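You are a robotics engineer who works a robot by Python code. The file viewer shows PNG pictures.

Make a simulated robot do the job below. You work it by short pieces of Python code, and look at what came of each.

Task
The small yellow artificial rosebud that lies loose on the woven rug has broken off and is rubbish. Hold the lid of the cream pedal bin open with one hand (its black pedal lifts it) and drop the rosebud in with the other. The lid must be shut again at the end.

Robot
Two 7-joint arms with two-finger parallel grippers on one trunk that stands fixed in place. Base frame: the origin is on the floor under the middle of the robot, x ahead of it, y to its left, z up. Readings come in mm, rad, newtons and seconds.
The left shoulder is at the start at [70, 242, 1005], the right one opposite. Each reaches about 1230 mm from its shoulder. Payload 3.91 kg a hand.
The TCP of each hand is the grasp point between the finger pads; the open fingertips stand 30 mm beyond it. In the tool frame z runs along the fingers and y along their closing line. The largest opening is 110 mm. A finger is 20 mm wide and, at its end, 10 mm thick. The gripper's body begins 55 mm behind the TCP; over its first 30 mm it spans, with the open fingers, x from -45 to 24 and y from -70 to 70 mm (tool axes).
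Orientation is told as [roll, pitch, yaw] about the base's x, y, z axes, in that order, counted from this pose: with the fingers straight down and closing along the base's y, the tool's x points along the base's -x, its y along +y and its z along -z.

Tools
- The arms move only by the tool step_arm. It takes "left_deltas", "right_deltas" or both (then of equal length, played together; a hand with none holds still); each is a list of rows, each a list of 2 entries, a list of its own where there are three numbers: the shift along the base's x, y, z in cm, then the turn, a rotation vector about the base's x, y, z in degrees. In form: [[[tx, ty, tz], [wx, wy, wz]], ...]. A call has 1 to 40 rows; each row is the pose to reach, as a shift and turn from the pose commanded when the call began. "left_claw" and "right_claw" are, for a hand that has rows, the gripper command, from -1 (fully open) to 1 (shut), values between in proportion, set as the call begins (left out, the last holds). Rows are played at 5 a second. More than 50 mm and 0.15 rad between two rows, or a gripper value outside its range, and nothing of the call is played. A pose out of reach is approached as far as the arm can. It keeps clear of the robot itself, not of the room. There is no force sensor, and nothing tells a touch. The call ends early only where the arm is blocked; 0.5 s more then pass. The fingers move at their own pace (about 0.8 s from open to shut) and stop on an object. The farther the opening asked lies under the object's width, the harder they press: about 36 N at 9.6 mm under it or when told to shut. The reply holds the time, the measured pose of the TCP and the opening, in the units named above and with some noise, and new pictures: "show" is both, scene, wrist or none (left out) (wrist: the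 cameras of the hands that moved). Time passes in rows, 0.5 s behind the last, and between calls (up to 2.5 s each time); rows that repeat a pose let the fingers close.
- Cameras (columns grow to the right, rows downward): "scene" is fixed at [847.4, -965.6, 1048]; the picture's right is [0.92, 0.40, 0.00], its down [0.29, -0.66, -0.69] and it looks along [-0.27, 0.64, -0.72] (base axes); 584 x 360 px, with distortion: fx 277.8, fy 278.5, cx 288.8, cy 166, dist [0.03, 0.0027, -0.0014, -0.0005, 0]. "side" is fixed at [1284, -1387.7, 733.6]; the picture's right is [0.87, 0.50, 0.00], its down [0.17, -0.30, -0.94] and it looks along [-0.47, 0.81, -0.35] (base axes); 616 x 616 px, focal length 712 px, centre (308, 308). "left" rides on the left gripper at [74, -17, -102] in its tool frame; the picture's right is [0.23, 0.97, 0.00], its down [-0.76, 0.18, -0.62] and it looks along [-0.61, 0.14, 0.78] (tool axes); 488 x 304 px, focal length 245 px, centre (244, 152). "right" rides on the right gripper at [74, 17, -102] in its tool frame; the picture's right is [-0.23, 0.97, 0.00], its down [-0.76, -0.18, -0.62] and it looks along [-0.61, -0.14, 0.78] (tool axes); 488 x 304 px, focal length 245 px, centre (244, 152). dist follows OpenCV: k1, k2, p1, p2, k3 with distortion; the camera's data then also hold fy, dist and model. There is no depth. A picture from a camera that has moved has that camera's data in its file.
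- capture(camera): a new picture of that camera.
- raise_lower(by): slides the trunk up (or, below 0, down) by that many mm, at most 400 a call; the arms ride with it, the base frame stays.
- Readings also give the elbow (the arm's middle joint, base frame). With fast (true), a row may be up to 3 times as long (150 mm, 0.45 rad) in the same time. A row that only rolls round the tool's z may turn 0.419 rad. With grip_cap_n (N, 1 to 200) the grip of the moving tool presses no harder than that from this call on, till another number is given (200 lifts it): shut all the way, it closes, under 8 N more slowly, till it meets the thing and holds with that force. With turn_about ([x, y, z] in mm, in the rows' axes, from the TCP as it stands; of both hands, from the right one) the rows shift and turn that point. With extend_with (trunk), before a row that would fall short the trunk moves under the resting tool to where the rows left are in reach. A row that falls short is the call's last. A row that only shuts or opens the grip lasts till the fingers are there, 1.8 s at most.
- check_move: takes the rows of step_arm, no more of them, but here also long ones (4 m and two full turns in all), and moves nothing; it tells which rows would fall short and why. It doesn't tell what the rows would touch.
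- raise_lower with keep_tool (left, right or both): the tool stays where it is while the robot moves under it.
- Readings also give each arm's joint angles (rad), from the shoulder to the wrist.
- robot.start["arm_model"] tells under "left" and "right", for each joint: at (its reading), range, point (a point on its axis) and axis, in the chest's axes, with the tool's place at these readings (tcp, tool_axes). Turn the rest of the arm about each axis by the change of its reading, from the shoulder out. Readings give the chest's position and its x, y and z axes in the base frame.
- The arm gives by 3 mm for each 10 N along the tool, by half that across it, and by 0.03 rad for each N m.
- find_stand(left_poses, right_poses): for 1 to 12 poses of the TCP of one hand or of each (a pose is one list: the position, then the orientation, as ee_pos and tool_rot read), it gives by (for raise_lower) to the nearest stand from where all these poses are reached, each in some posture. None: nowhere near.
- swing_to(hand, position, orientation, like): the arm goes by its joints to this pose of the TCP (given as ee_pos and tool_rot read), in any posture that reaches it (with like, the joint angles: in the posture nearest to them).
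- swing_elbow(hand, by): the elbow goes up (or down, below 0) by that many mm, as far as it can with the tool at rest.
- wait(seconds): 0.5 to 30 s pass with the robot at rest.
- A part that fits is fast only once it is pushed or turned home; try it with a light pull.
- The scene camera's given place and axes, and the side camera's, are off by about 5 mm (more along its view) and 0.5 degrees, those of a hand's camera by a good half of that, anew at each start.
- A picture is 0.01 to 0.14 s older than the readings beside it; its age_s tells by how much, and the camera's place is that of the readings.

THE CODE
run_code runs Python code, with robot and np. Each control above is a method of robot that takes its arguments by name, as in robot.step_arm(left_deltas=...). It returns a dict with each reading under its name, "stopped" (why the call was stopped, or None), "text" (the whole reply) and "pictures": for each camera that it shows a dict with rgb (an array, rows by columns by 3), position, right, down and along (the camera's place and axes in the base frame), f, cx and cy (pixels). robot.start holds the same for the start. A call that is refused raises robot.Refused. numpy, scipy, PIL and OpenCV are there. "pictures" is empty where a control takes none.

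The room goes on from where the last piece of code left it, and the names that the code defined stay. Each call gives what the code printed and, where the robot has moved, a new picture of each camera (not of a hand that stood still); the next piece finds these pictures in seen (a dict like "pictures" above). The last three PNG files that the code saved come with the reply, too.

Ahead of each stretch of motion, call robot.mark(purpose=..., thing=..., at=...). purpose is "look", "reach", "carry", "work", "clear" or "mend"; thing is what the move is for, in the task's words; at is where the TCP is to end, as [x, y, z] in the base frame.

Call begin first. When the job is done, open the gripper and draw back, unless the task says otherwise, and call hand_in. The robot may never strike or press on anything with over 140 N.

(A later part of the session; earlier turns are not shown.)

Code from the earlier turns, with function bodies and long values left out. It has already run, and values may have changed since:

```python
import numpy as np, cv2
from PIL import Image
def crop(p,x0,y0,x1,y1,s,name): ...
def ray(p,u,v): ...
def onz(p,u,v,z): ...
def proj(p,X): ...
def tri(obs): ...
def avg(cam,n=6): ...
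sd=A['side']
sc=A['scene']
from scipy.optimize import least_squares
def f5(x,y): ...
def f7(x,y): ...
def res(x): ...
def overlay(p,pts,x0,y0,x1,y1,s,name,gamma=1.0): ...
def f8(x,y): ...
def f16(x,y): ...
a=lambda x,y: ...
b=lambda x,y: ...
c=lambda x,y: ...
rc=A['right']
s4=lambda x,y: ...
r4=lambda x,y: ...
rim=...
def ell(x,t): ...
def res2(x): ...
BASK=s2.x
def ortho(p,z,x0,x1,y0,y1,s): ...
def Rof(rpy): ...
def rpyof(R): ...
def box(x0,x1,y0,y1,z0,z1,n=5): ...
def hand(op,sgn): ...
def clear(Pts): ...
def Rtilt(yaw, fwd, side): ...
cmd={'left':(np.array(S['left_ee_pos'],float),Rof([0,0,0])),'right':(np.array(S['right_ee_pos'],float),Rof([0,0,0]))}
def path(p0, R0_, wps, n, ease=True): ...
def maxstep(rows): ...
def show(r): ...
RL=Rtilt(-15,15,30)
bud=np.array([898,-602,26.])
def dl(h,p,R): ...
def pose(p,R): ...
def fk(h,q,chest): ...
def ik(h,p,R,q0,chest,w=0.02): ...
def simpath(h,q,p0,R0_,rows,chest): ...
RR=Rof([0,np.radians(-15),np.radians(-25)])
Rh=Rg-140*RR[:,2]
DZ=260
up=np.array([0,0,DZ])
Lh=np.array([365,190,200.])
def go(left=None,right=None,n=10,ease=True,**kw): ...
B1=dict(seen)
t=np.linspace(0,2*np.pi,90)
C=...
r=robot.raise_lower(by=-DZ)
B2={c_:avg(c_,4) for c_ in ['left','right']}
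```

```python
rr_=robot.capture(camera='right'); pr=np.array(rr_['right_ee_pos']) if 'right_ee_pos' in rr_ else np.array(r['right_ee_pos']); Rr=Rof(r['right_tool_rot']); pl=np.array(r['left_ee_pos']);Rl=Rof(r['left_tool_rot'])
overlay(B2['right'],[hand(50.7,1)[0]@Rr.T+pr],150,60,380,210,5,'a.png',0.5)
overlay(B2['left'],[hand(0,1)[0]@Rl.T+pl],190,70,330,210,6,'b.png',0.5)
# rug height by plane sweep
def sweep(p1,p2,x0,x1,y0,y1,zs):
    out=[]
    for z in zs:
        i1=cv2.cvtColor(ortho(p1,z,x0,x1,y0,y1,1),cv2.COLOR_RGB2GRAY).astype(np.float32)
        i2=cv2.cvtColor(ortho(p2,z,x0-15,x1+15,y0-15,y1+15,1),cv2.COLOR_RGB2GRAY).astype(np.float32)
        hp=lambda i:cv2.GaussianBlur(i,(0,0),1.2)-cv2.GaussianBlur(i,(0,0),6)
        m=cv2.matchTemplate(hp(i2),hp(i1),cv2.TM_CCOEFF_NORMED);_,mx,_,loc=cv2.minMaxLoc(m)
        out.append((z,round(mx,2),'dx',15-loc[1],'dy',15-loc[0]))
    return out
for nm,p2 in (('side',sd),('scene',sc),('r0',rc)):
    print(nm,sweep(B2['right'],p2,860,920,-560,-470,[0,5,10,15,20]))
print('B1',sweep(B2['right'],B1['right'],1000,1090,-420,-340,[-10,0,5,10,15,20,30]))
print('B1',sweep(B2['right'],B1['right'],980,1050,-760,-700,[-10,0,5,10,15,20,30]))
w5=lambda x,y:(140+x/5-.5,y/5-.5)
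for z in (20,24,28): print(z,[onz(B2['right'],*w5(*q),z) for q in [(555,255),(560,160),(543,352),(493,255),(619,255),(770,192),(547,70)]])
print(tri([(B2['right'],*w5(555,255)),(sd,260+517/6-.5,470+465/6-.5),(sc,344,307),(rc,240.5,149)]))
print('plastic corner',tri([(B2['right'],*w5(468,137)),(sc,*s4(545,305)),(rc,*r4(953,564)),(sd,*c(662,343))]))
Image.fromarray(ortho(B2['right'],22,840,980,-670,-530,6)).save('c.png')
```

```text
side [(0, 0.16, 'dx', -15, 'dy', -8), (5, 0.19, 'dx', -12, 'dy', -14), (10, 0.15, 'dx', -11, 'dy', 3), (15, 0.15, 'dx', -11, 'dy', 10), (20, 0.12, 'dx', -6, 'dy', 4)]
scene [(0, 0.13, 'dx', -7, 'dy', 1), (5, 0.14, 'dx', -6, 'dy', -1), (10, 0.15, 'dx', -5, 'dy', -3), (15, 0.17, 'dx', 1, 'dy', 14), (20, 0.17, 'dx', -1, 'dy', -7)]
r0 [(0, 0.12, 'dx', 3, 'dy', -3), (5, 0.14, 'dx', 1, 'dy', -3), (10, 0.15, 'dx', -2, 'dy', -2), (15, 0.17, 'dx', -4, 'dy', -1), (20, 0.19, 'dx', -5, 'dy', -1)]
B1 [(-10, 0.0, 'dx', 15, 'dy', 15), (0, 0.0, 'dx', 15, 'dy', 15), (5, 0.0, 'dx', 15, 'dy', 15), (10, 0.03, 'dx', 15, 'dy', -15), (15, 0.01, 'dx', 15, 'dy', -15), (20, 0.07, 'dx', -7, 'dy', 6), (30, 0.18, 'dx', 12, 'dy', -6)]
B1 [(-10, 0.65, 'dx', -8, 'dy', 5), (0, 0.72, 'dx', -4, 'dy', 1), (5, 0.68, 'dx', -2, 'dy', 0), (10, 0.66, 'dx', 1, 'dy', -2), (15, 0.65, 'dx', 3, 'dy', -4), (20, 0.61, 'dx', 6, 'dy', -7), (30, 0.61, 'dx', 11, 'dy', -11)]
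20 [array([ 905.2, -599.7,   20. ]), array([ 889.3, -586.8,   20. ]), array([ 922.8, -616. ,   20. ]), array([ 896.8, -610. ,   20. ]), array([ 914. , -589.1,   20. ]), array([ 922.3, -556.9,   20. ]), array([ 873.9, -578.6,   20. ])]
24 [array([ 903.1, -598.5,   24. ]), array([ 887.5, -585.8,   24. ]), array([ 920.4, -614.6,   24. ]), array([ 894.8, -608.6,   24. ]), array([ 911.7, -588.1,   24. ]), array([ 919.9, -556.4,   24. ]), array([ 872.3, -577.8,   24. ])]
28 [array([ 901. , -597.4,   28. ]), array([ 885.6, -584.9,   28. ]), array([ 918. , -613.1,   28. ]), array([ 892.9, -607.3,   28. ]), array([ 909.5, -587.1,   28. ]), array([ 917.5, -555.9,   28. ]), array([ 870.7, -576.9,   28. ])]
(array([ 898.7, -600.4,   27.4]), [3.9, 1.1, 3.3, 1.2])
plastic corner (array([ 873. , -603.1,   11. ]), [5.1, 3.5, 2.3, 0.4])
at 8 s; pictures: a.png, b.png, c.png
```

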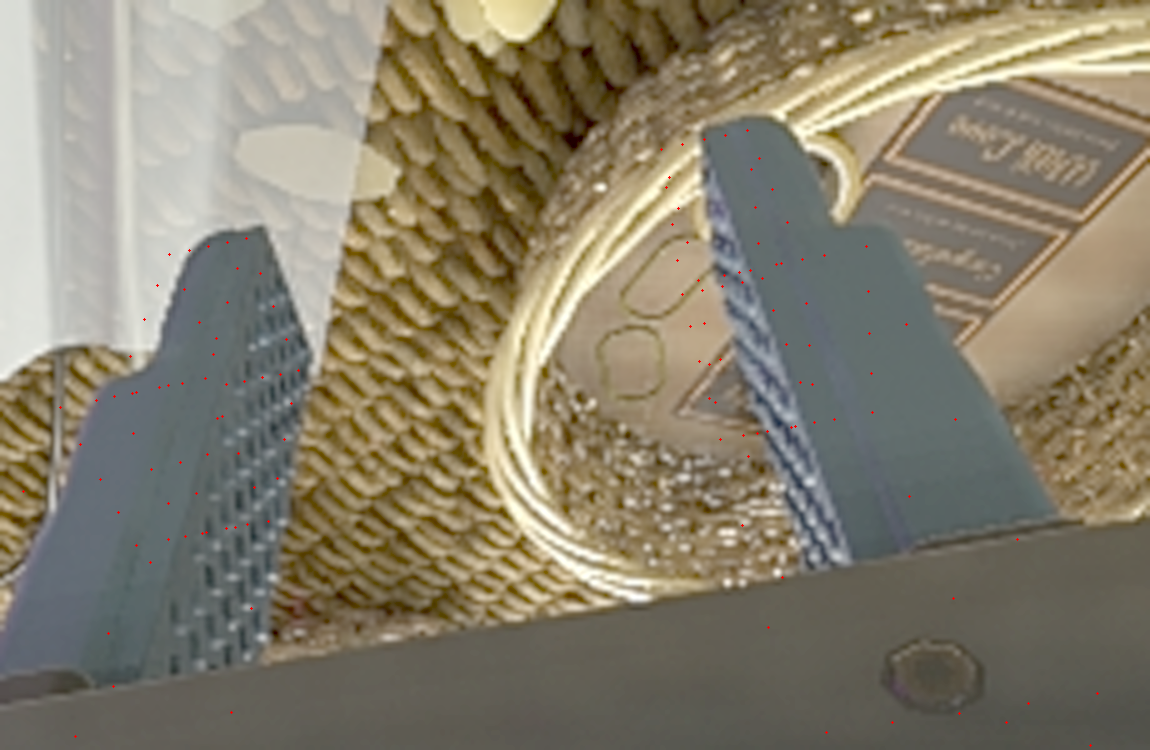

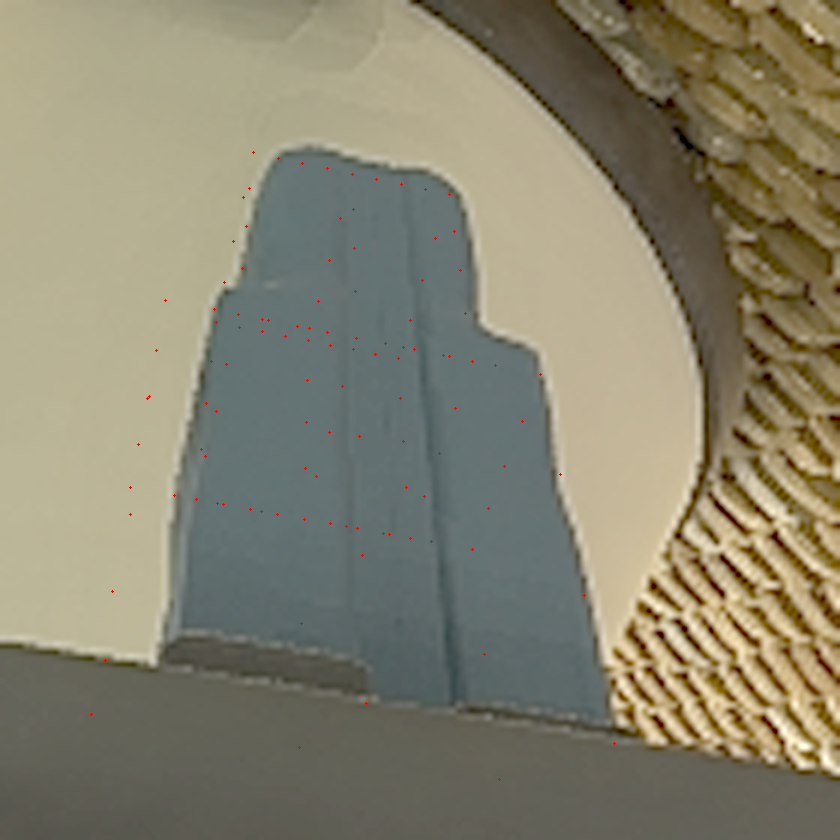

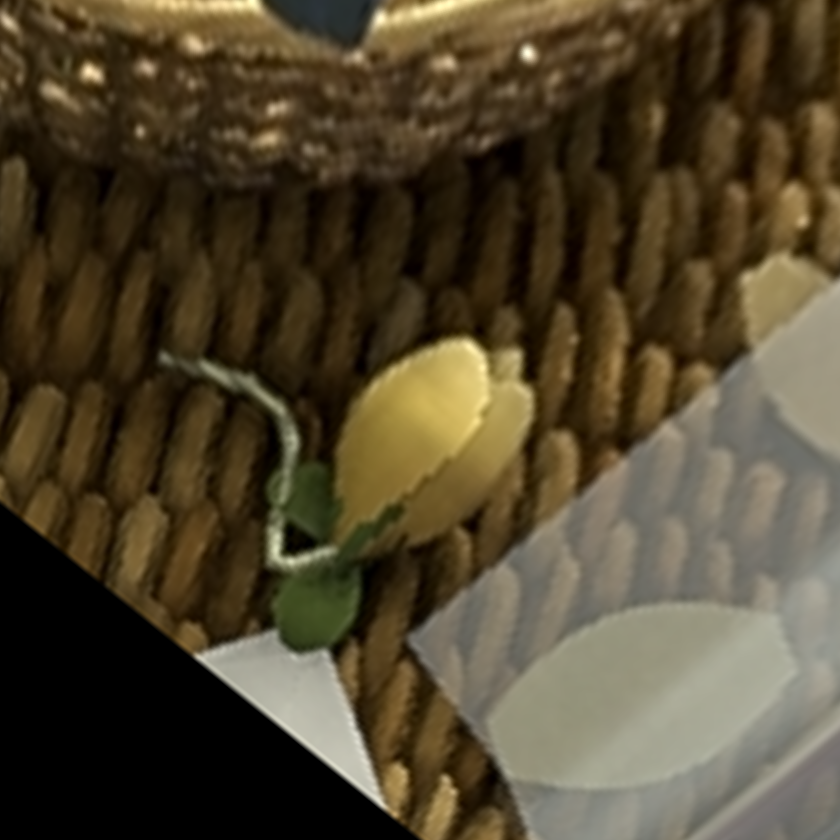

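```python
def fixR(p):
    q=dict(p); # features appear 5 px right, 3 px up at 135 mm depth
    q['position']=np.array(p['position'])-2.3*np.array(p['right'])+1.4*np.array(p['down']); q['cx']=p['cx']+0.8;q['cy']=p['cy']-0.5; return q
R2=fixR(B2['right']);R1=fixR(B1['right']);Rs=fixR(rc)
print('bud',tri([(R2,*w5(555,255)),(sd,260+517/6-.5,470+465/6-.5),(sc,344,307),(Rs,240.5,149)]))
print('plastic corner',tri([(R2,*w5(468,137)),(sc,*s4(545,305)),(Rs,*r4(953,564)),(sd,*c(662,343))]))
s10=lambda x,y:(300+x/10-.5,260+y/10-.5); r10=lambda x,y:(200+x/10-.5,100+y/10-.5)
print('wire end',tri([(R2,*w5(770,192)),(sc,*s10(537,395)),(Rs,*r10(527,495))]))
print('wire bend',tri([(R2,*w5(660,215)),(sc,*s10(487,435)),(Rs,*r10(470,487))]))
rimR2=[w5(*q) for q in [(556,700),(585,610),(650,525),(720,467),(870,395),(1000,352),(1150,330)]]+[(400,76),(426,98),(422,122),(400,147),(262,167),(280,177)]
b4=lambda x,y:(150+x/4-.5,y/4-.5)
rimR1=[b4(*q) for q in [(385,60),(364,150),(385,255),(450,318),(540,341),(700,295),(790,190),(823,70)]]
def res3(x):
    E=ell(x,np.linspace(0,2*np.pi,3000));out=[]
    for p,pts,w in [(sd,rim['sd'],.4),(sc,rim['sc'],.7),(R2,rimR2,1),(R1,rimR1,1)]:
        Q=proj(p,E);out+=[w*np.min(np.linalg.norm(Q-q,axis=1)) for q in pts]
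    return out
s3=least_squares(res3,[1047,-575,118,110,-0.7,64],diff_step=1e-3);print(s3.x,s3.x[4],np.round(s3.fun,1))
BASK=s3.x;E=ell(BASK,np.linspace(0,2*np.pi,400))
overlay(R2,[E],200,0,460,200,4,'a.png',0.8)
bud=onz(R2,*w5(555,255),24);print(bud)
a_=onz(R2,*w5(543,352),24)-onz(R2,*w5(560,160),24);print(np.degrees(np.arctan2(a_[1],a_[0])))
wire=np.array([onz(R2,*w5(*q),17) for q in [(600,120),(625,165),(640,200),(665,217),(700,214),(735,205),(770,192)]]);print(wire)
def dense(op):
    h=op/2;out=[]
    for sg in (1,-1):
        for z in np.arange(-55,31,3):
            th=10 if z>3 else 15
            for x in np.linspace(-10,10,6):
                out+=[[x,sg*h,z],[x,sg*(h+th),z]]
    return np.array(out)
for op in (50,42):
  for yaw in (-25,-33,-41):
    for tilt,roll in ((15,0),(22,0),(22,6)):
        R=Rof(np.radians([-roll*-1,-tilt,yaw]));av=np.array([np.cos(np.radians(-41)),np.sin(np.radians(-41)),0])
        p=bud+2*av-23*R[:,2]
        F=dense(op)@R.T+p
        print(op,yaw,tilt,roll,'rim',round(np.linalg.norm(F[:,None]-E[None],axis=2).min()-6,1),'wire',round(np.linalg.norm(F[:,None]-wire[None],axis=2).min(),1),'low',round(F[:,2].min(),1))
```

```text
bud (array([ 898.7, -603.6,   30.4]), [3.3, 1.0, 2.6, 3.2])
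plastic corner (array([ 873. , -606.2,   14.1]), [4.0, 3.4, 4.2, 1.9])
wire end (array([ 919.4, -562.6,   21.2]), [3.0, 0.3, 2.9])
wire bend (array([ 907.4, -582.7,   24.2]), [3.2, 1.3, 2.2])
[1049.6 -581.7  108.8  108.7   -0.7   66.6] -0.6986988224134172 [1.  1.7 0.9 1.3 1.7 1.5 1.1 1.8 2.3 1.  1.1 2.2 1.3 0.  0.2 0.8 0.9 1.3
 0.3 0.2 1.4 0.4 0.5 0.8 0.5 0.2 1.5 3.7 0.1 0.3 1.4 1.8 1.  0.2 0.4 0.7
 0.7 0.6 1.7 0.7 0.8]
[ 902.8 -602.2   24. ]
-41.29577142342029
[[ 888.8 -580.1   17. ]
 [ 899.6 -581.3   17. ]
 [ 907.8 -583.    17. ]
 [ 914.4 -580.9   17. ]
 [ 918.6 -574.7   17. ]
 [ 921.6 -567.9   17. ]
 [ 923.8 -560.7   17. ]]
50 -25 15 0 rim 14.8 wire 0.7 low 15.6
50 -25 22 0 rim 18.8 wire 1.1 low 14.7
50 -25 22 6 rim 19.7 wire 3.2 low 11.3
50 -33 15 0 rim 9.9 wire 0.8 low 15.6
50 -33 22 0 rim 13.8 wire 1.1 low 14.7
50 -33 22 6 rim 15.3 wire 2.0 low 11.3
50 -41 15 0 rim 5.2 wire 2.1 low 15.6
50 -41 22 0 rim 9.0 wire 1.7 low 14.7
50 -41 22 6 rim 11.0 wire 2.0 low 11.3
42 -25 15 0 rim 16.1 wire 1.6 low 15.6
42 -25 22 0 rim 20.0 wire 1.4 low 14.7
42 -25 22 6 rim 21.0 wire 2.3 low 11.7
42 -33 15 0 rim 11.7 wire 1.1 low 15.6
42 -33 22 0 rim 15.6 wire 1.3 low 14.7
42 -33 22 6 rim 17.1 wire 2.4 low 11.7
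42 -41 15 0 rim 7.6 wire 1.4 low 15.6
42 -41 22 0 rim 11.3 wire 0.5 low 14.7
42 -41 22 6 rim 13.3 wire 0.8 low 11.7
at 8 s; pictures: a.png
```

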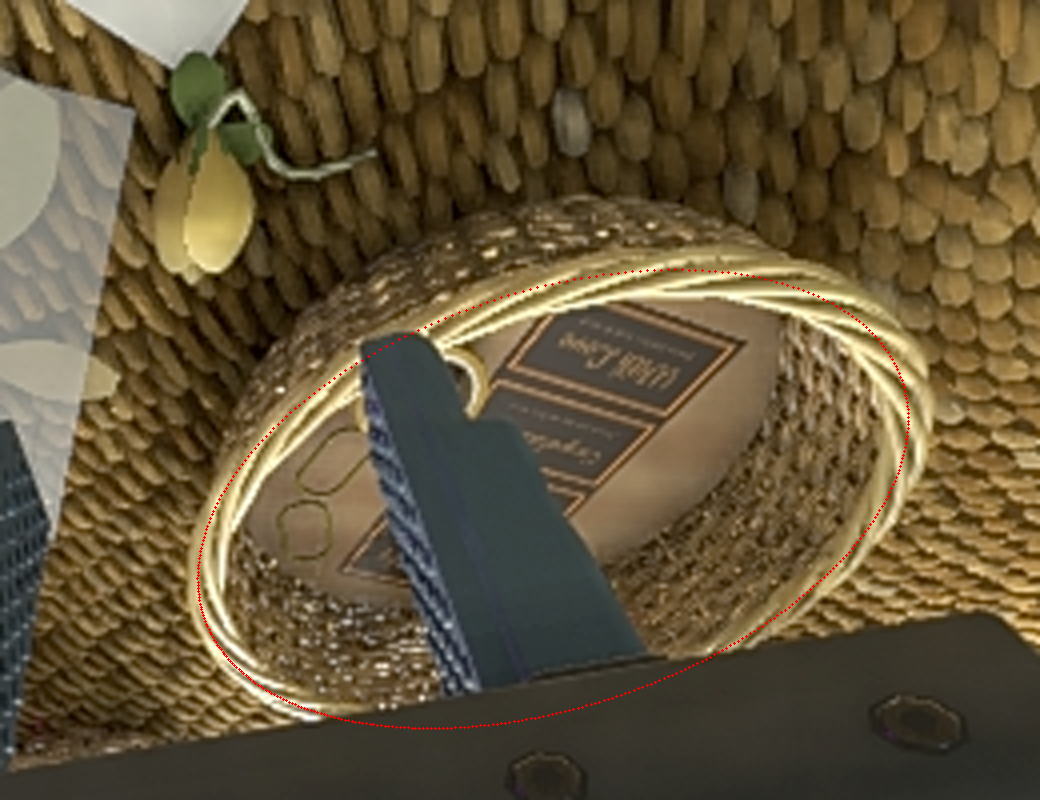

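```python
av=np.array([np.cos(np.radians(-41)),np.sin(np.radians(-41)),0])
RR=Rof(np.radians([0,-22,-47]))
Rg=bud+3*av-23*RR[:,2]
F=dense(42)@RR.T+Rg
wire=np.array([onz(R2,*w5(*q),22) for q in [(600,120),(625,165),(640,200),(665,217),(700,214),(735,205),(770,192)]])
print(Rg,'rim',np.linalg.norm(F[:,None]-E[None],axis=2).min()-6,'wire',np.linalg.norm(F[:,None]-wire[None],axis=2).min(),'low',F[:,2].min())
Hb=hand(42,1)[1]@RR.T+Rg;print('body low',Hb[:,2].min(),'body-rim',np.linalg.norm(Hb[:,None]-E[None],axis=2).min())
Rp=Rg-45*RR[:,2]
print(robot.check_move(right_deltas=[dl('right',Rp,RR),dl('right',Rg-[0,0,5],RR)])['text'])
robot.mark(purpose='reach',thing='yellow rosebud',at=list(map(float,Rg)))
r=go(right=[(Rp,RR)],n=7,right_claw=0.236)
B3=avg('right',4);R3=fixR(B3)
pr=np.array(r['right_ee_pos']);Rr=Rof(r['right_tool_rot'])
overlay(R3,[bud,wire,E,hand(r['right_opening'],1)[0]@Rr.T+pr],140,0,380,180,5,'a.png',0.7)
```

```text
[ 899.2 -597.9   45.3] rim 7.516635613943702 wire 3.095475000999448 low 14.690830938440158
body low 87.32978241422754 body-rim 32.748952630147535
every row is in reach
right (np.float64(16.8), np.float64(0.07))
stopped None
t 11.0
left_ee_pos [364.2, 191.2, 202.5]
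left_tool_rot [-0.46, -0.348, -0.176]
left_opening 0.0
left_joint angles [-0.096, 1.072, -0.796, 2.381, 0.621, -0.869, 0.798]
left_elbow [71.9, 706.8, 460.4]
right_ee_pos [886.3, -585.3, 87.3]
right_tool_rot [-0.004, -0.381, -0.813]
right_opening 41.6
right_joint angles [0.585, 0.597, -0.529, 0.998, 0.45, -1.159, 0.956]
right_elbow [349.9, -529.3, 382.0]
chest position [4.0, 1.2, 744.7]
at 11 s; pictures: scene, right, side, a.png
```

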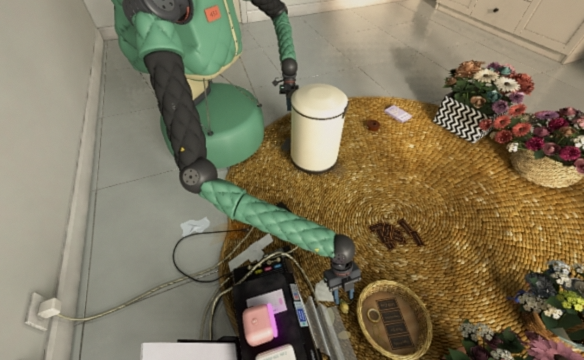

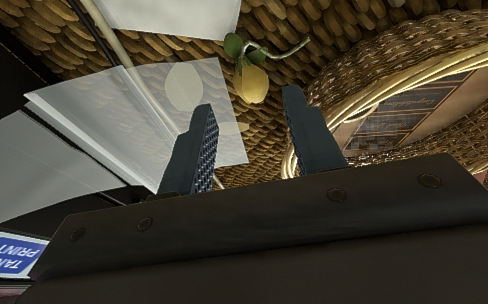

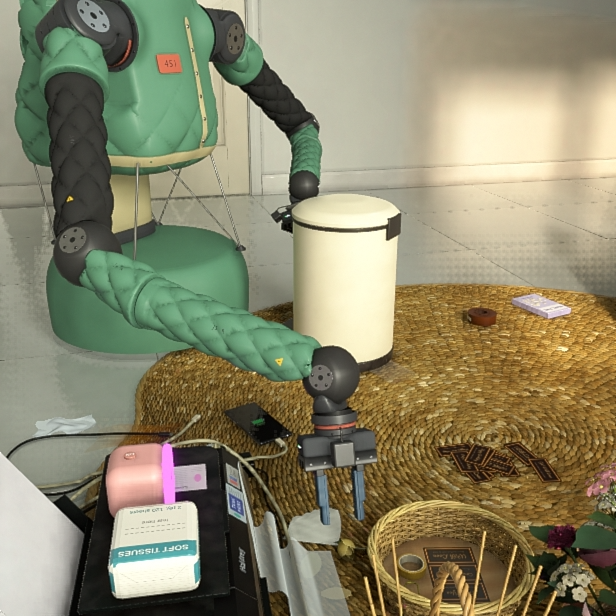

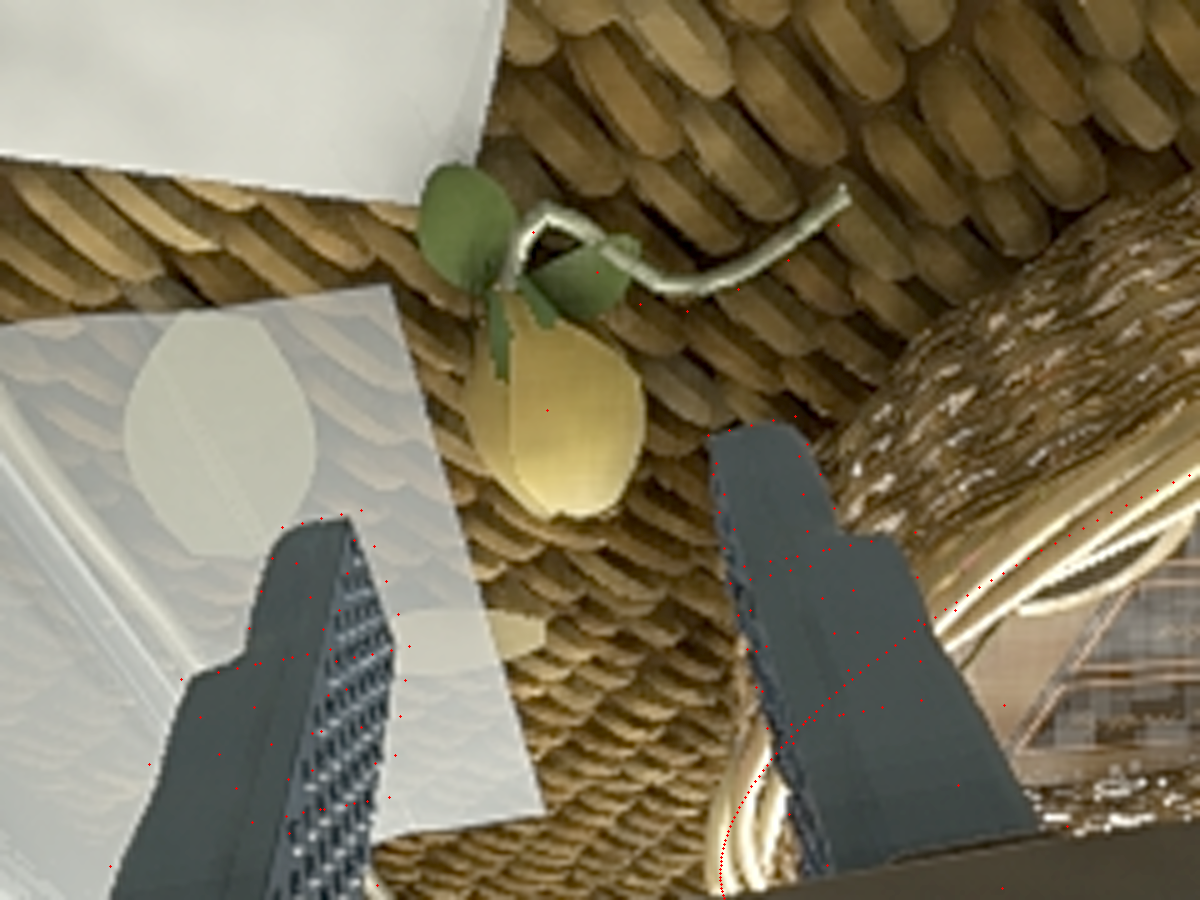

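```python
print('bud',tri([(R2,*w5(555,255)),(R3,*w5(556,412))]))
print('plastic',tri([(R2,*w5(468,137)),(R3,*w5(389,285))]))
print('wire end',tri([(R2,*w5(770,192)),(R3,*w5(848,194))]))
print('wire kink',tri([(R2,*w5(598,118)),(R3,*w5(548,210))]))
print('wire bend',tri([(R2,*w5(665,217)),(R3,*w5(672,287))]))
print('leaf tip on rug',tri([(R2,*w5(268,328)),(R3,*w5(240,557))]))
print(sweep(R3,R2,880,930,-560,-520,[0,4,8,12,16]))
b3=onz(R3,*w5(556,412),24);print(b3,(b3-Rg)@RR)
F=dense(41.6)@RR.T+Rg
overlay(R3,[F[F[:,2]<35]],140,0,380,180,5,'a.png',0.7)
```

```text
bud (array([ 903.8, -602.4,   23.3]), [0.6, 0.6])
plastic (array([ 879.6, -606. ,    5.8]), [0.3, 0.3])
wire end (array([ 928.5, -561.8,    8.5]), [0.3, 0.3])
wire kink (array([ 890.8, -581.2,   12. ]), [0.3, 0.3])
wire bend (array([ 912.8, -581.1,   16.4]), [1.7, 1.7])
leaf tip on rug (array([ 880.9, -668.6,   10.4]), [1.1, 1.1])
[(0, 0.36, 'dx', -2, 'dy', 1), (4, 0.42, 'dx', -1, 'dy', 0), (8, 0.42, 'dx', -1, 'dy', -1), (12, 0.44, 'dx', 0, 'dy', -2), (16, 0.43, 'dx', 0, 'dy', -3)]
[ 904.1 -602.    24. ] [ 2.1  0.8 22.2]
at 11 s; pictures: a.png
```

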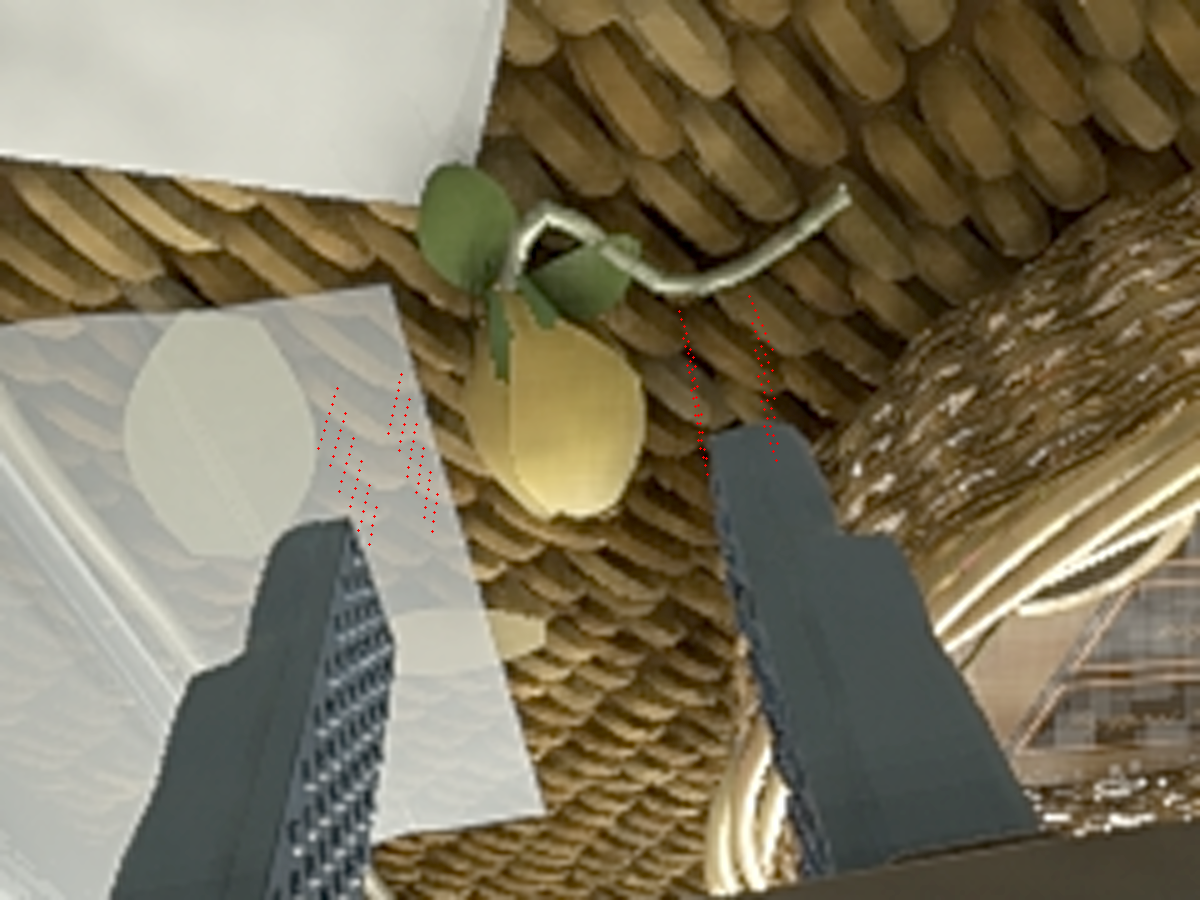

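```python
Rg2=Rg+np.array([2.0,-0.3,-2.0])
robot.mark(purpose='reach',thing='yellow rosebud',at=list(map(float,Rg2)))
r=go(right=[(Rg2,RR)],n=5)
r=robot.step_arm(right_deltas=[[[0,0,0],[0,0,0]]],right_claw=1,grip_cap_n=14);show(r)
B4=avg('right',3)
overlay(B4,[],140,20,380,200,5,'a.png',0.7)
```

```text
right (np.float64(11.5), np.float64(0.0))
stopped None
t 12.5
left_ee_pos [364.2, 191.1, 202.5]
left_tool_rot [-0.46, -0.348, -0.176]
left_opening 0.0
left_joint angles [-0.098, 1.072, -0.796, 2.381, 0.621, -0.869, 0.798]
left_elbow [71.9, 706.8, 460.4]
right_ee_pos [900.5, -597.5, 45.4]
right_tool_rot [-0.004, -0.381, -0.813]
right_opening 41.6
right_joint angles [0.635, 0.538, -0.536, 0.808, 0.44, -1.047, 0.897]
right_elbow [380.2, -498.8, 383.8]
chest position [4.1, 1.3, 744.7]
stopped None
t 14.2
left_ee_pos [364.3, 191.1, 202.4]
left_tool_rot [-0.46, -0.348, -0.176]
left_opening 0.0
left_joint angles [-0.098, 1.072, -0.796, 2.381, 0.621, -0.869, 0.798]
left_elbow [68.6, 706.2, 460.7]
right_ee_pos [900.6, -597.1, 45.2]
right_tool_rot [-0.007, -0.385, -0.814]
right_opening 21.3
right_joint angles [0.635, 0.536, -0.536, 0.808, 0.435, -1.047, 0.901]
right_elbow [380.2, -498.8, 383.8]
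chest position [4.2, 1.3, 744.7]
at 14 s; pictures: scene, right, side, a.png
```

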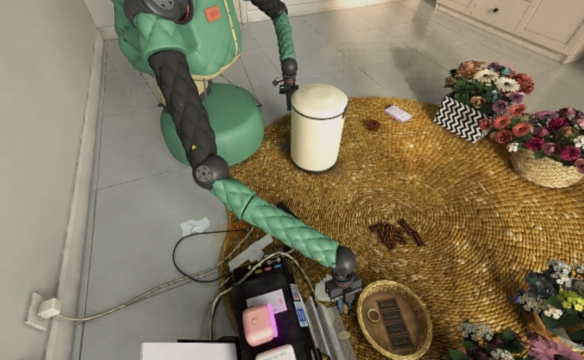

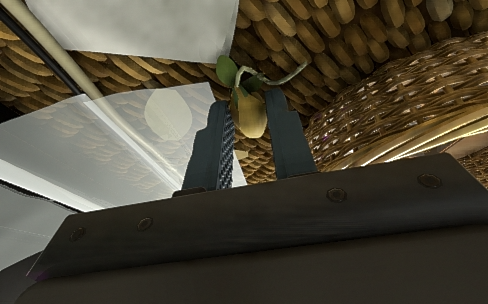

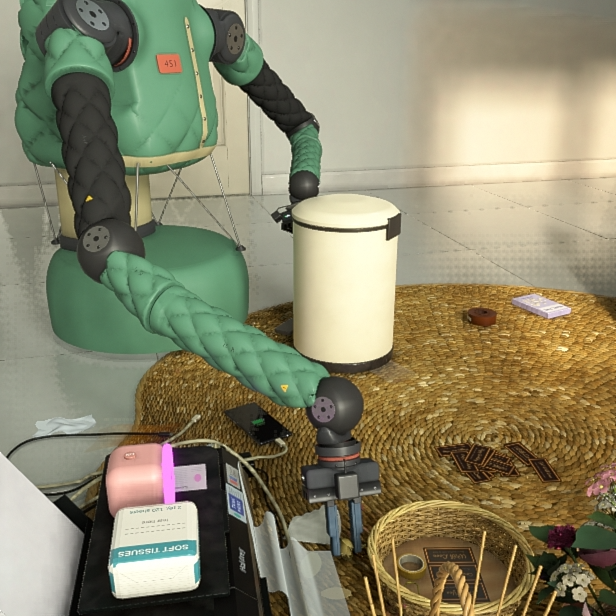

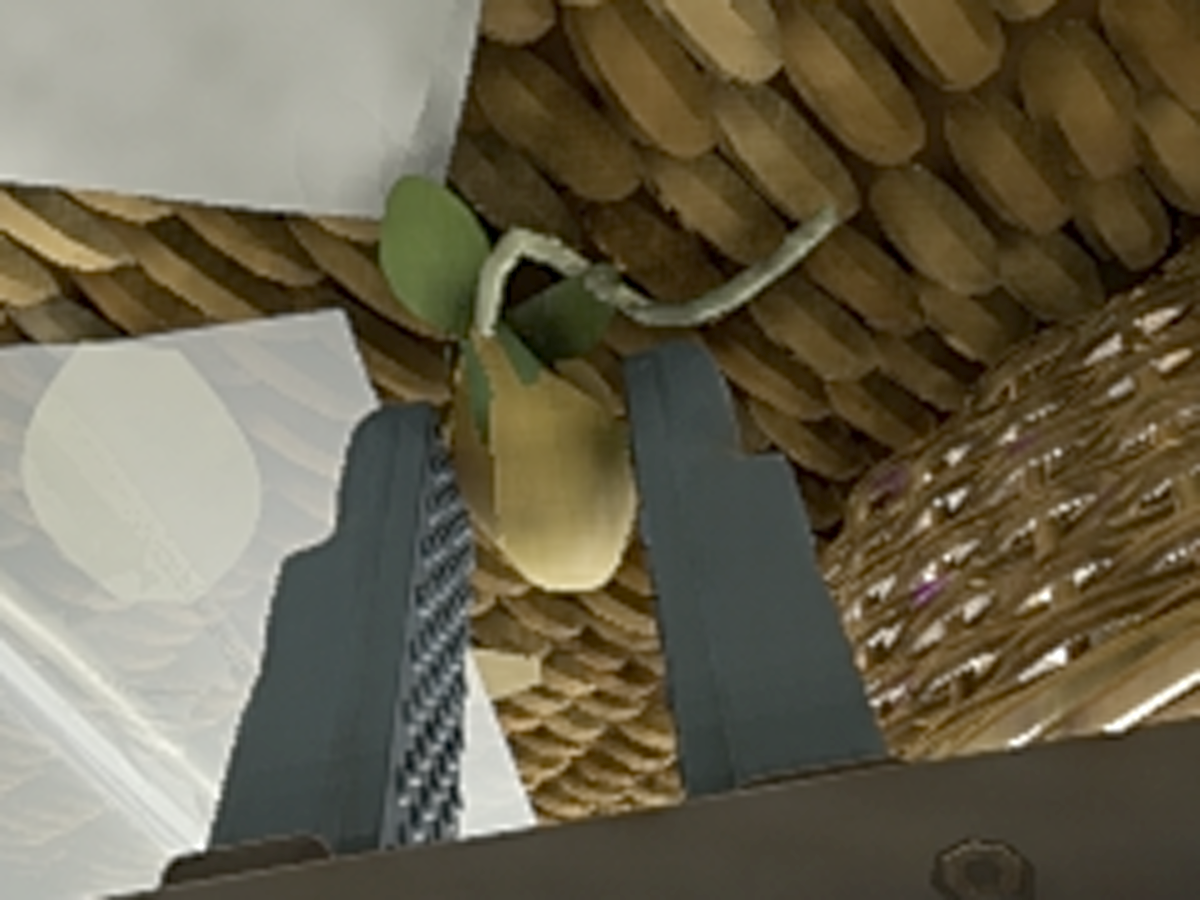

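```python
def fixL(p):
    q=dict(p); q['position']=np.array(p['position'])-1.5*np.array(p['right'])+0.7*np.array(p['down']); q['cx']=p['cx']+0.6;q['cy']=p['cy']-0.3; return q
L2=fixL(B2['left']);L1=fixL(B1['left'])
l4=lambda x,y:(120+x/4-.5,y/4-.5)
for z in (48,53,58): print(z,[onz(L2,*l4(*q),z) for q in [(238,74),(500,108),(512,262),(283,212)]])
print('near corner',tri([(L2,*l4(240,75)),(sd,*f16(212,462)),(sc,*f8(170,622))]))
# bin's foot edge from the left camera
botL=[l4(*q) for q in [(545,205),(620,243),(690,305),(745,385),(773,470),(775,550)]]
m4=lambda x,y:(100+x/4-.5,y/4-.5)
botL1=[m4(*q) for q in [(975,5),(1010,55),(1026,120),(1022,190)]]
def res4(x):
    t=np.linspace(0,2*np.pi,3000);Cc=np.stack([x[0]+123*np.cos(t),x[1]+123*np.sin(t),8+0*t],1);out=[]
    for p,pts in [(L2,botL),(L1,botL1)]:
        Q=proj(p,Cc);out+=[np.min(np.linalg.norm(Q-q,axis=1)) for q in pts]
    return out
s4_=least_squares(res4,[553,60],diff_step=1e-3);print(s4_.x,np.round(s4_.fun,1))
print('tab corners',tri([(L1,*m4(272,265)),(sd,250+178/5-.5,170+192/5-.5),(sc,260+190/7-.5,70+188/7-.5)]),tri([(L1,*m4(468,305)),(sc,*f8(262,155))]))
Rs_=Rof(np.radians([0,-25,30]))
Rstand=np.array([560,-215,440.]);Rdr=np.array([535,52,385.])
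wps=[(Rg2-70*RR[:,2],RR),(np.array([780,-480,290.]),Rof(np.radians([0,-23,-22]))),(Rstand,Rs_)]
rows=path(*cmd['right'],wps,22);print(maxstep(rows))
print(robot.check_move(right_deltas=rows+[dl('right',Rdr+[0,-40,50],Rs_),dl('right',Rdr,Rs_)])['text'])
chs=np.array(r['chest position'])
q,e=simpath('right',np.array(r['right_joint angles']),*cmd['right'],rows,chs);print(q.round(2).tolist(),fk('right',q,chs)[2][3:6])
q,e=ik('right',Rdr,Rs_,q,chs);print(q.round(2).tolist(),fk('right',q,chs)[2][3:6])
```

```text
48 [array([391.5,   9.7,  48. ]), array([388.4,  99.9,  48. ]), array([433.8,  99.4,  48. ]), array([435.1,  12.3,  48. ])]
53 [array([388.8,  14.7,  53. ]), array([385.7, 102.9,  53. ]), array([430.1, 102.4,  53. ]), array([431.4,  17.3,  53. ])]
58 [array([386. ,  19.8,  58. ]), array([383., 106.,  58.]), array([426.4, 105.5,  58. ]), array([427.7,  22.2,  58. ])]
near corner (array([382. ,  18.1,  58.3]), [4.9, 1.4, 4.0])
[557.9  59.2] [0.1 1.3 1.4 0.9 0.2 1.3 2.5 1.  0.9 0.8]
tab corners (array([411.1,  29.3, 366.8]), [4.4, 3.1, 3.2]) (array([409.8,  96.4, 364.9]), [2.0, 2.0])
(np.float64(38.9), np.float64(0.093))
every row is in reach
[0.43, 0.92, -0.61, 2.41, 0.88, -1.57, 0.52] [[ 241.1 -656.3  446.5]
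 [ 342.8 -534.8  489. ]
 [ 490.5 -255.2  612.2]]
[0.55, 0.39, -1.0, 2.27, 0.47, -1.81, 0.72] [[ 354.4 -415.   320.4]
 [ 409.6 -273.   381.2]
 [ 465.5   11.8  557.2]]
at 14 s; pictures: scene, side
```

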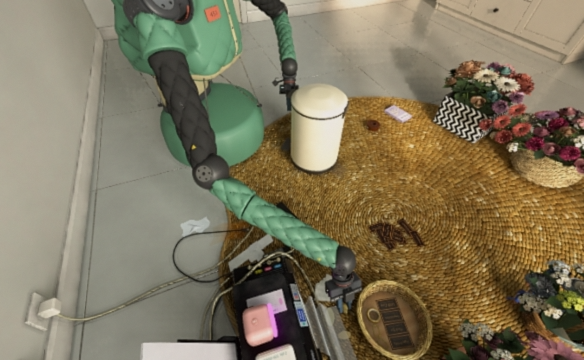

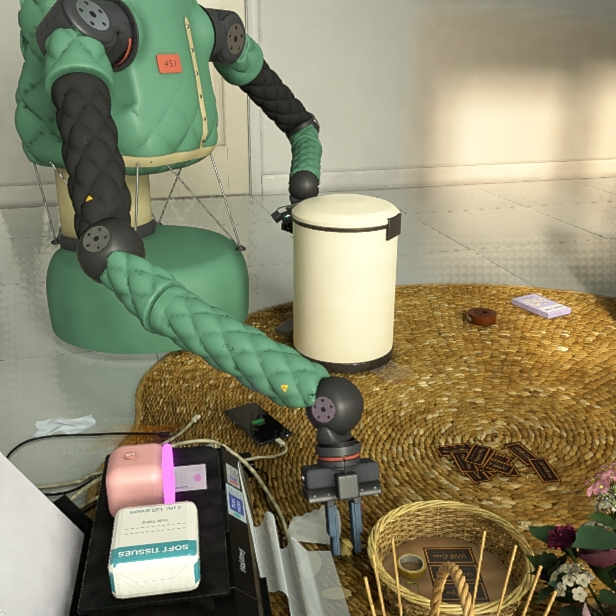

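```python
def hand2(op,sgn):
    t=np.linspace(0,2*np.pi,16,endpoint=False)
    b=[box(-24,24,-70,70,-85,-55,9),box(-26,26,-70,70,-118,-85,9),box(-46,-24,-25,25,-112,-55,7),box(55,95,sgn*17-20,sgn*17+20,-135,-95)]
    w=[np.stack([r*np.cos(t),r*np.sin(t),z+0*t],1) for r,z in [(42,-135),(45,-160),(55,-190),(45,-220)]]
    return np.vstack(b+w)
def clear2(Pts):
    return (np.hypot(Pts[:,0]-557,Pts[:,1]-59)-124).min(),np.maximum(np.hypot(Pts[:,0],Pts[:,1])-265,Pts[:,2]-245).min(),Pts[:,2].min()
corner=RL@np.array([8,9,30.])
def Lpress(z): return np.array([397,63,z])-corner
print(corner,Lpress(54),[np.round(clear2(hand2(0,-1)@RL.T+Lpress(z)),1) for z in (66,54,25)])
Lpre=Lpress(66)
lw=[(Lpre+np.array([-12,35,55.]),RL),(Lpre,RL)]
rowsL=path(*cmd['left'],lw,22)
print(np.min([clear2(hand2(0,-1)@RL.T+cmd['left'][0]+10*np.array(q[0])) for q in rowsL],0))
ck=robot.check_move(left_deltas=rowsL+[dl('left',Lpress(20),RL)])['text'];print(ck)
if ck.startswith('every'):
    robot.mark(purpose='carry',thing='yellow rosebud to the pedal bin; left hand to the black pedal',at=list(map(float,Rstand)))
    r=go(left=lw,right=wps,n=22)
    B5={c_:avg(c_,3) for c_ in ['left','side']}
    overlay(fixL(B5['left']),[box(386,430,16,103,53.9,54,7),np.array([[397,63,54.]])],120,0,420,200,4,'a.png',0.6)
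    overlay(B5['side'],[],220,260,330,370,8,'b.png',0.7)
```

```text
[  2.2  -5.6 -31.8] [394.8  68.6  85.8] [array([ 10. ,  25.4, 107.1]), array([10. , 25.4, 95.1]), array([10. , 25.4, 66.1])]
[ 10.   25.4 107.1]
every row is in reach
left (np.float64(9.5), np.float64(0.0))
right (np.float64(38.9), np.float64(0.093))
stopped None
t 19.1
left_ee_pos [393.2, 69.2, 99.8]
left_tool_rot [-0.458, -0.35, -0.176]
left_opening 0.0
left_joint angles [-0.024, 0.728, -0.913, 2.143, 0.466, -0.955, 0.749]
left_elbow [82.4, 580.8, 322.5]
right_ee_pos [556.6, -213.4, 439.9]
right_tool_rot [-0.004, -0.433, 0.522]
right_opening 13.3
right_joint angles [0.443, 0.918, -0.623, 2.424, 0.871, -1.578, 0.538]
right_elbow [244.6, -662.5, 446.6]
chest position [2.6, 1.2, 744.3]
at 19 s; pictures: scene, right, left, side, a.png, b.png
```

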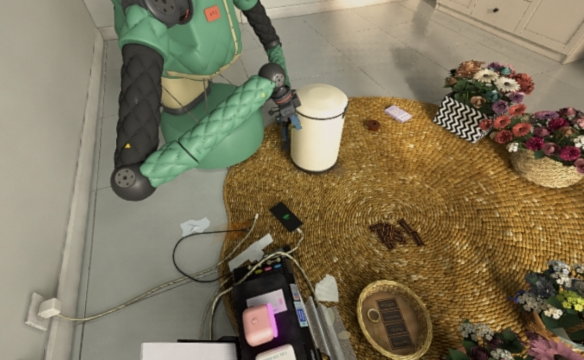

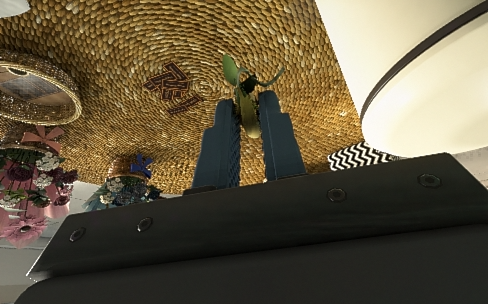

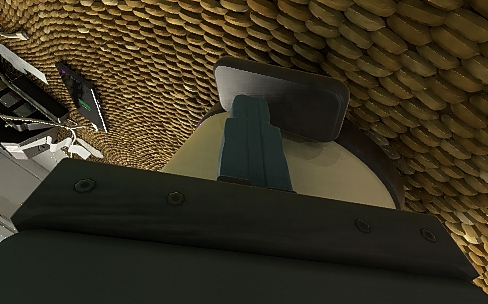

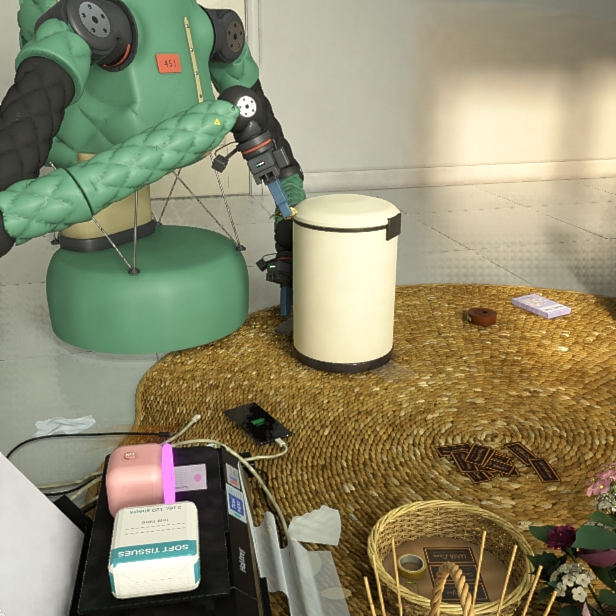

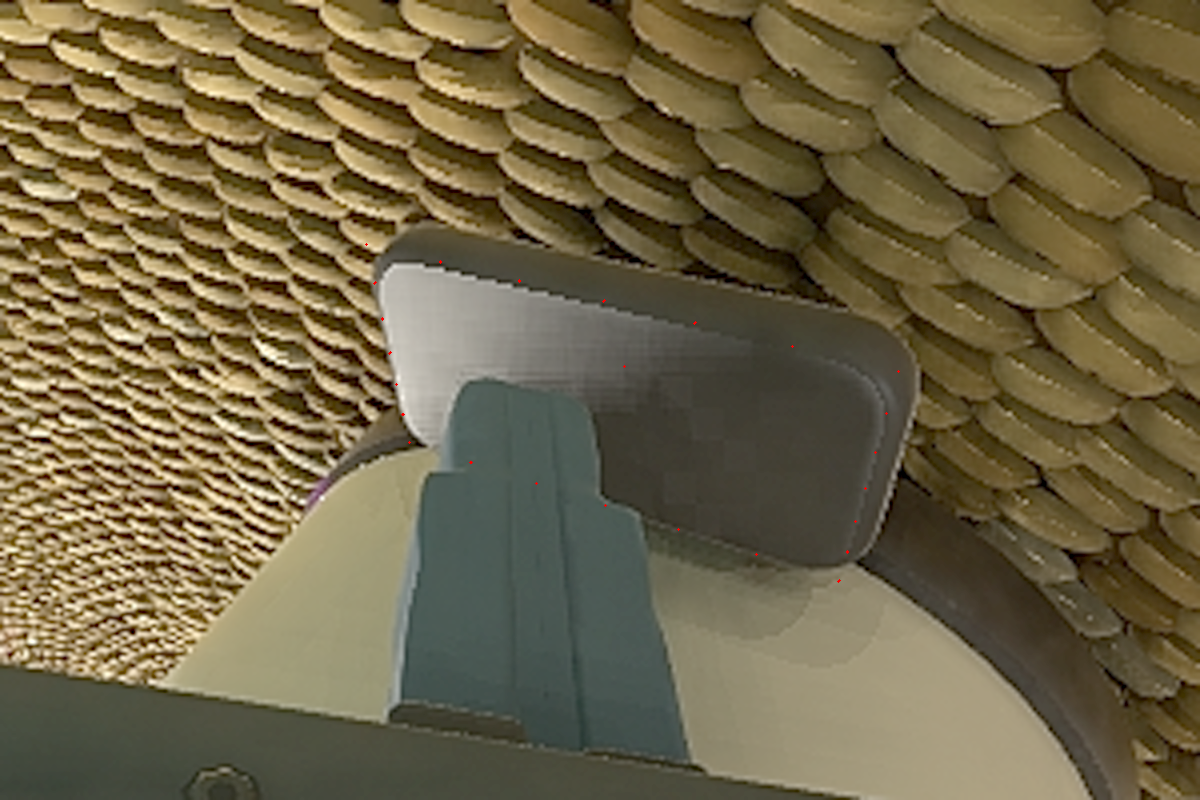

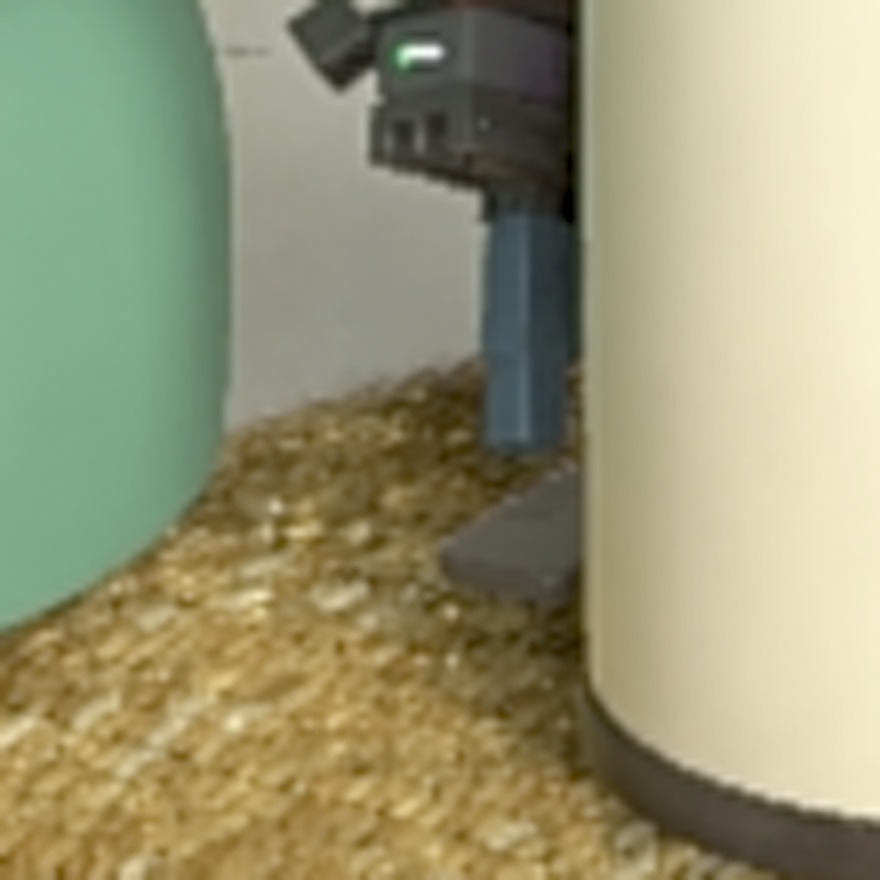

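```python
L5=fixL(B5['left'])
print(tri([(L2,*l4(495,135)),(L5,*l4(882,410))]),tri([(L2,*l4(247,85)),(L5,*l4(380,275))]),tri([(L2,*l4(497,262)),(L5,*l4(825,568))]))
B6=avg('right',3)
overlay(B6,[],190,30,330,170,7,'a.png',0.55)
overlay(B5['side'],[],250,160,330,240,10,'b.png',0.7)
```

```text
(array([391.3, 102.5,  55.9]), [0.0, 0.0]) (array([391.2,  17.8,  54. ]), [0.2, 0.2]) (array([428.3,  99.7,  55.2]), [1.3, 1.3])
at 19 s; pictures: a.png, b.png
```

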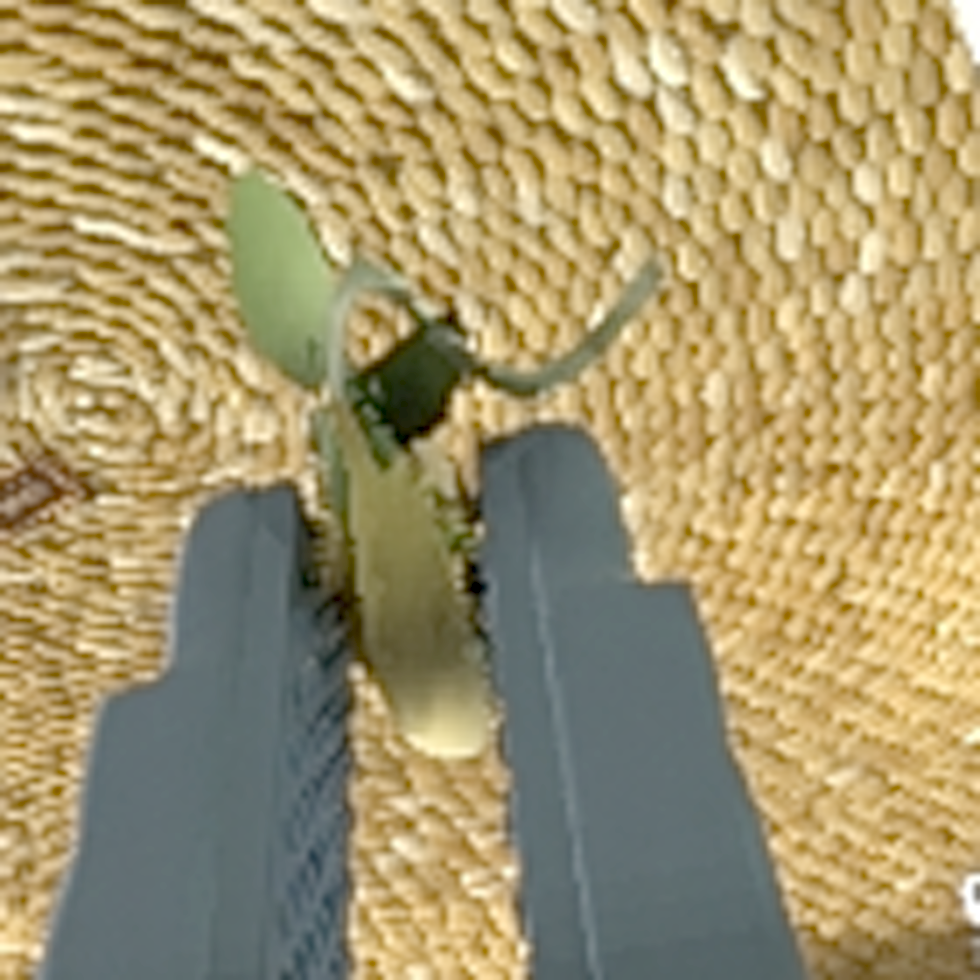

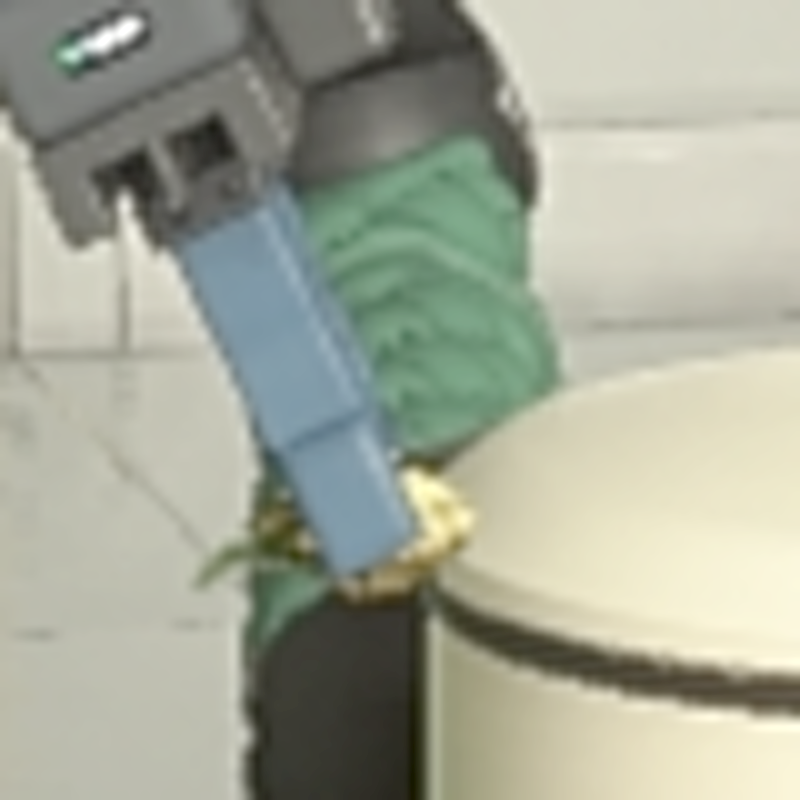

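```python
tgt=Lpress(31)+[1,0,0]
robot.mark(purpose='work',thing='black pedal of the cream bin',at=list(map(float,tgt)))
r=go(left=[(tgt,RL)],n=9);print(tgt)
B7={c_:avg(c_,3) for c_ in ['left','side','scene']}
overlay(B7['left'],[],120,0,420,200,4,'a.png',0.6)
overlay(B7['side'],[],220,60,450,390,4,'b.png',0.8)
```

```text
left (np.float64(4.7), np.float64(0.0))
stopped None
t 21.2
left_ee_pos [393.5, 66.5, 68.9]
left_tool_rot [-0.461, -0.35, -0.176]
left_opening 0.0
left_joint angles [-0.03, 0.712, -0.923, 2.079, 0.463, -0.902, 0.723]
left_elbow [76.7, 572.9, 314.4]
right_ee_pos [556.6, -213.6, 439.6]
right_tool_rot [-0.004, -0.433, 0.522]
right_opening 13.3
right_joint angles [0.443, 0.916, -0.623, 2.423, 0.871, -1.578, 0.538]
right_elbow [245.5, -658.3, 445.1]
chest position [2.3, 1.1, 744.2]
[395.8  68.6  62.8]
at 21 s; pictures: scene, left, side, a.png, b.png
```

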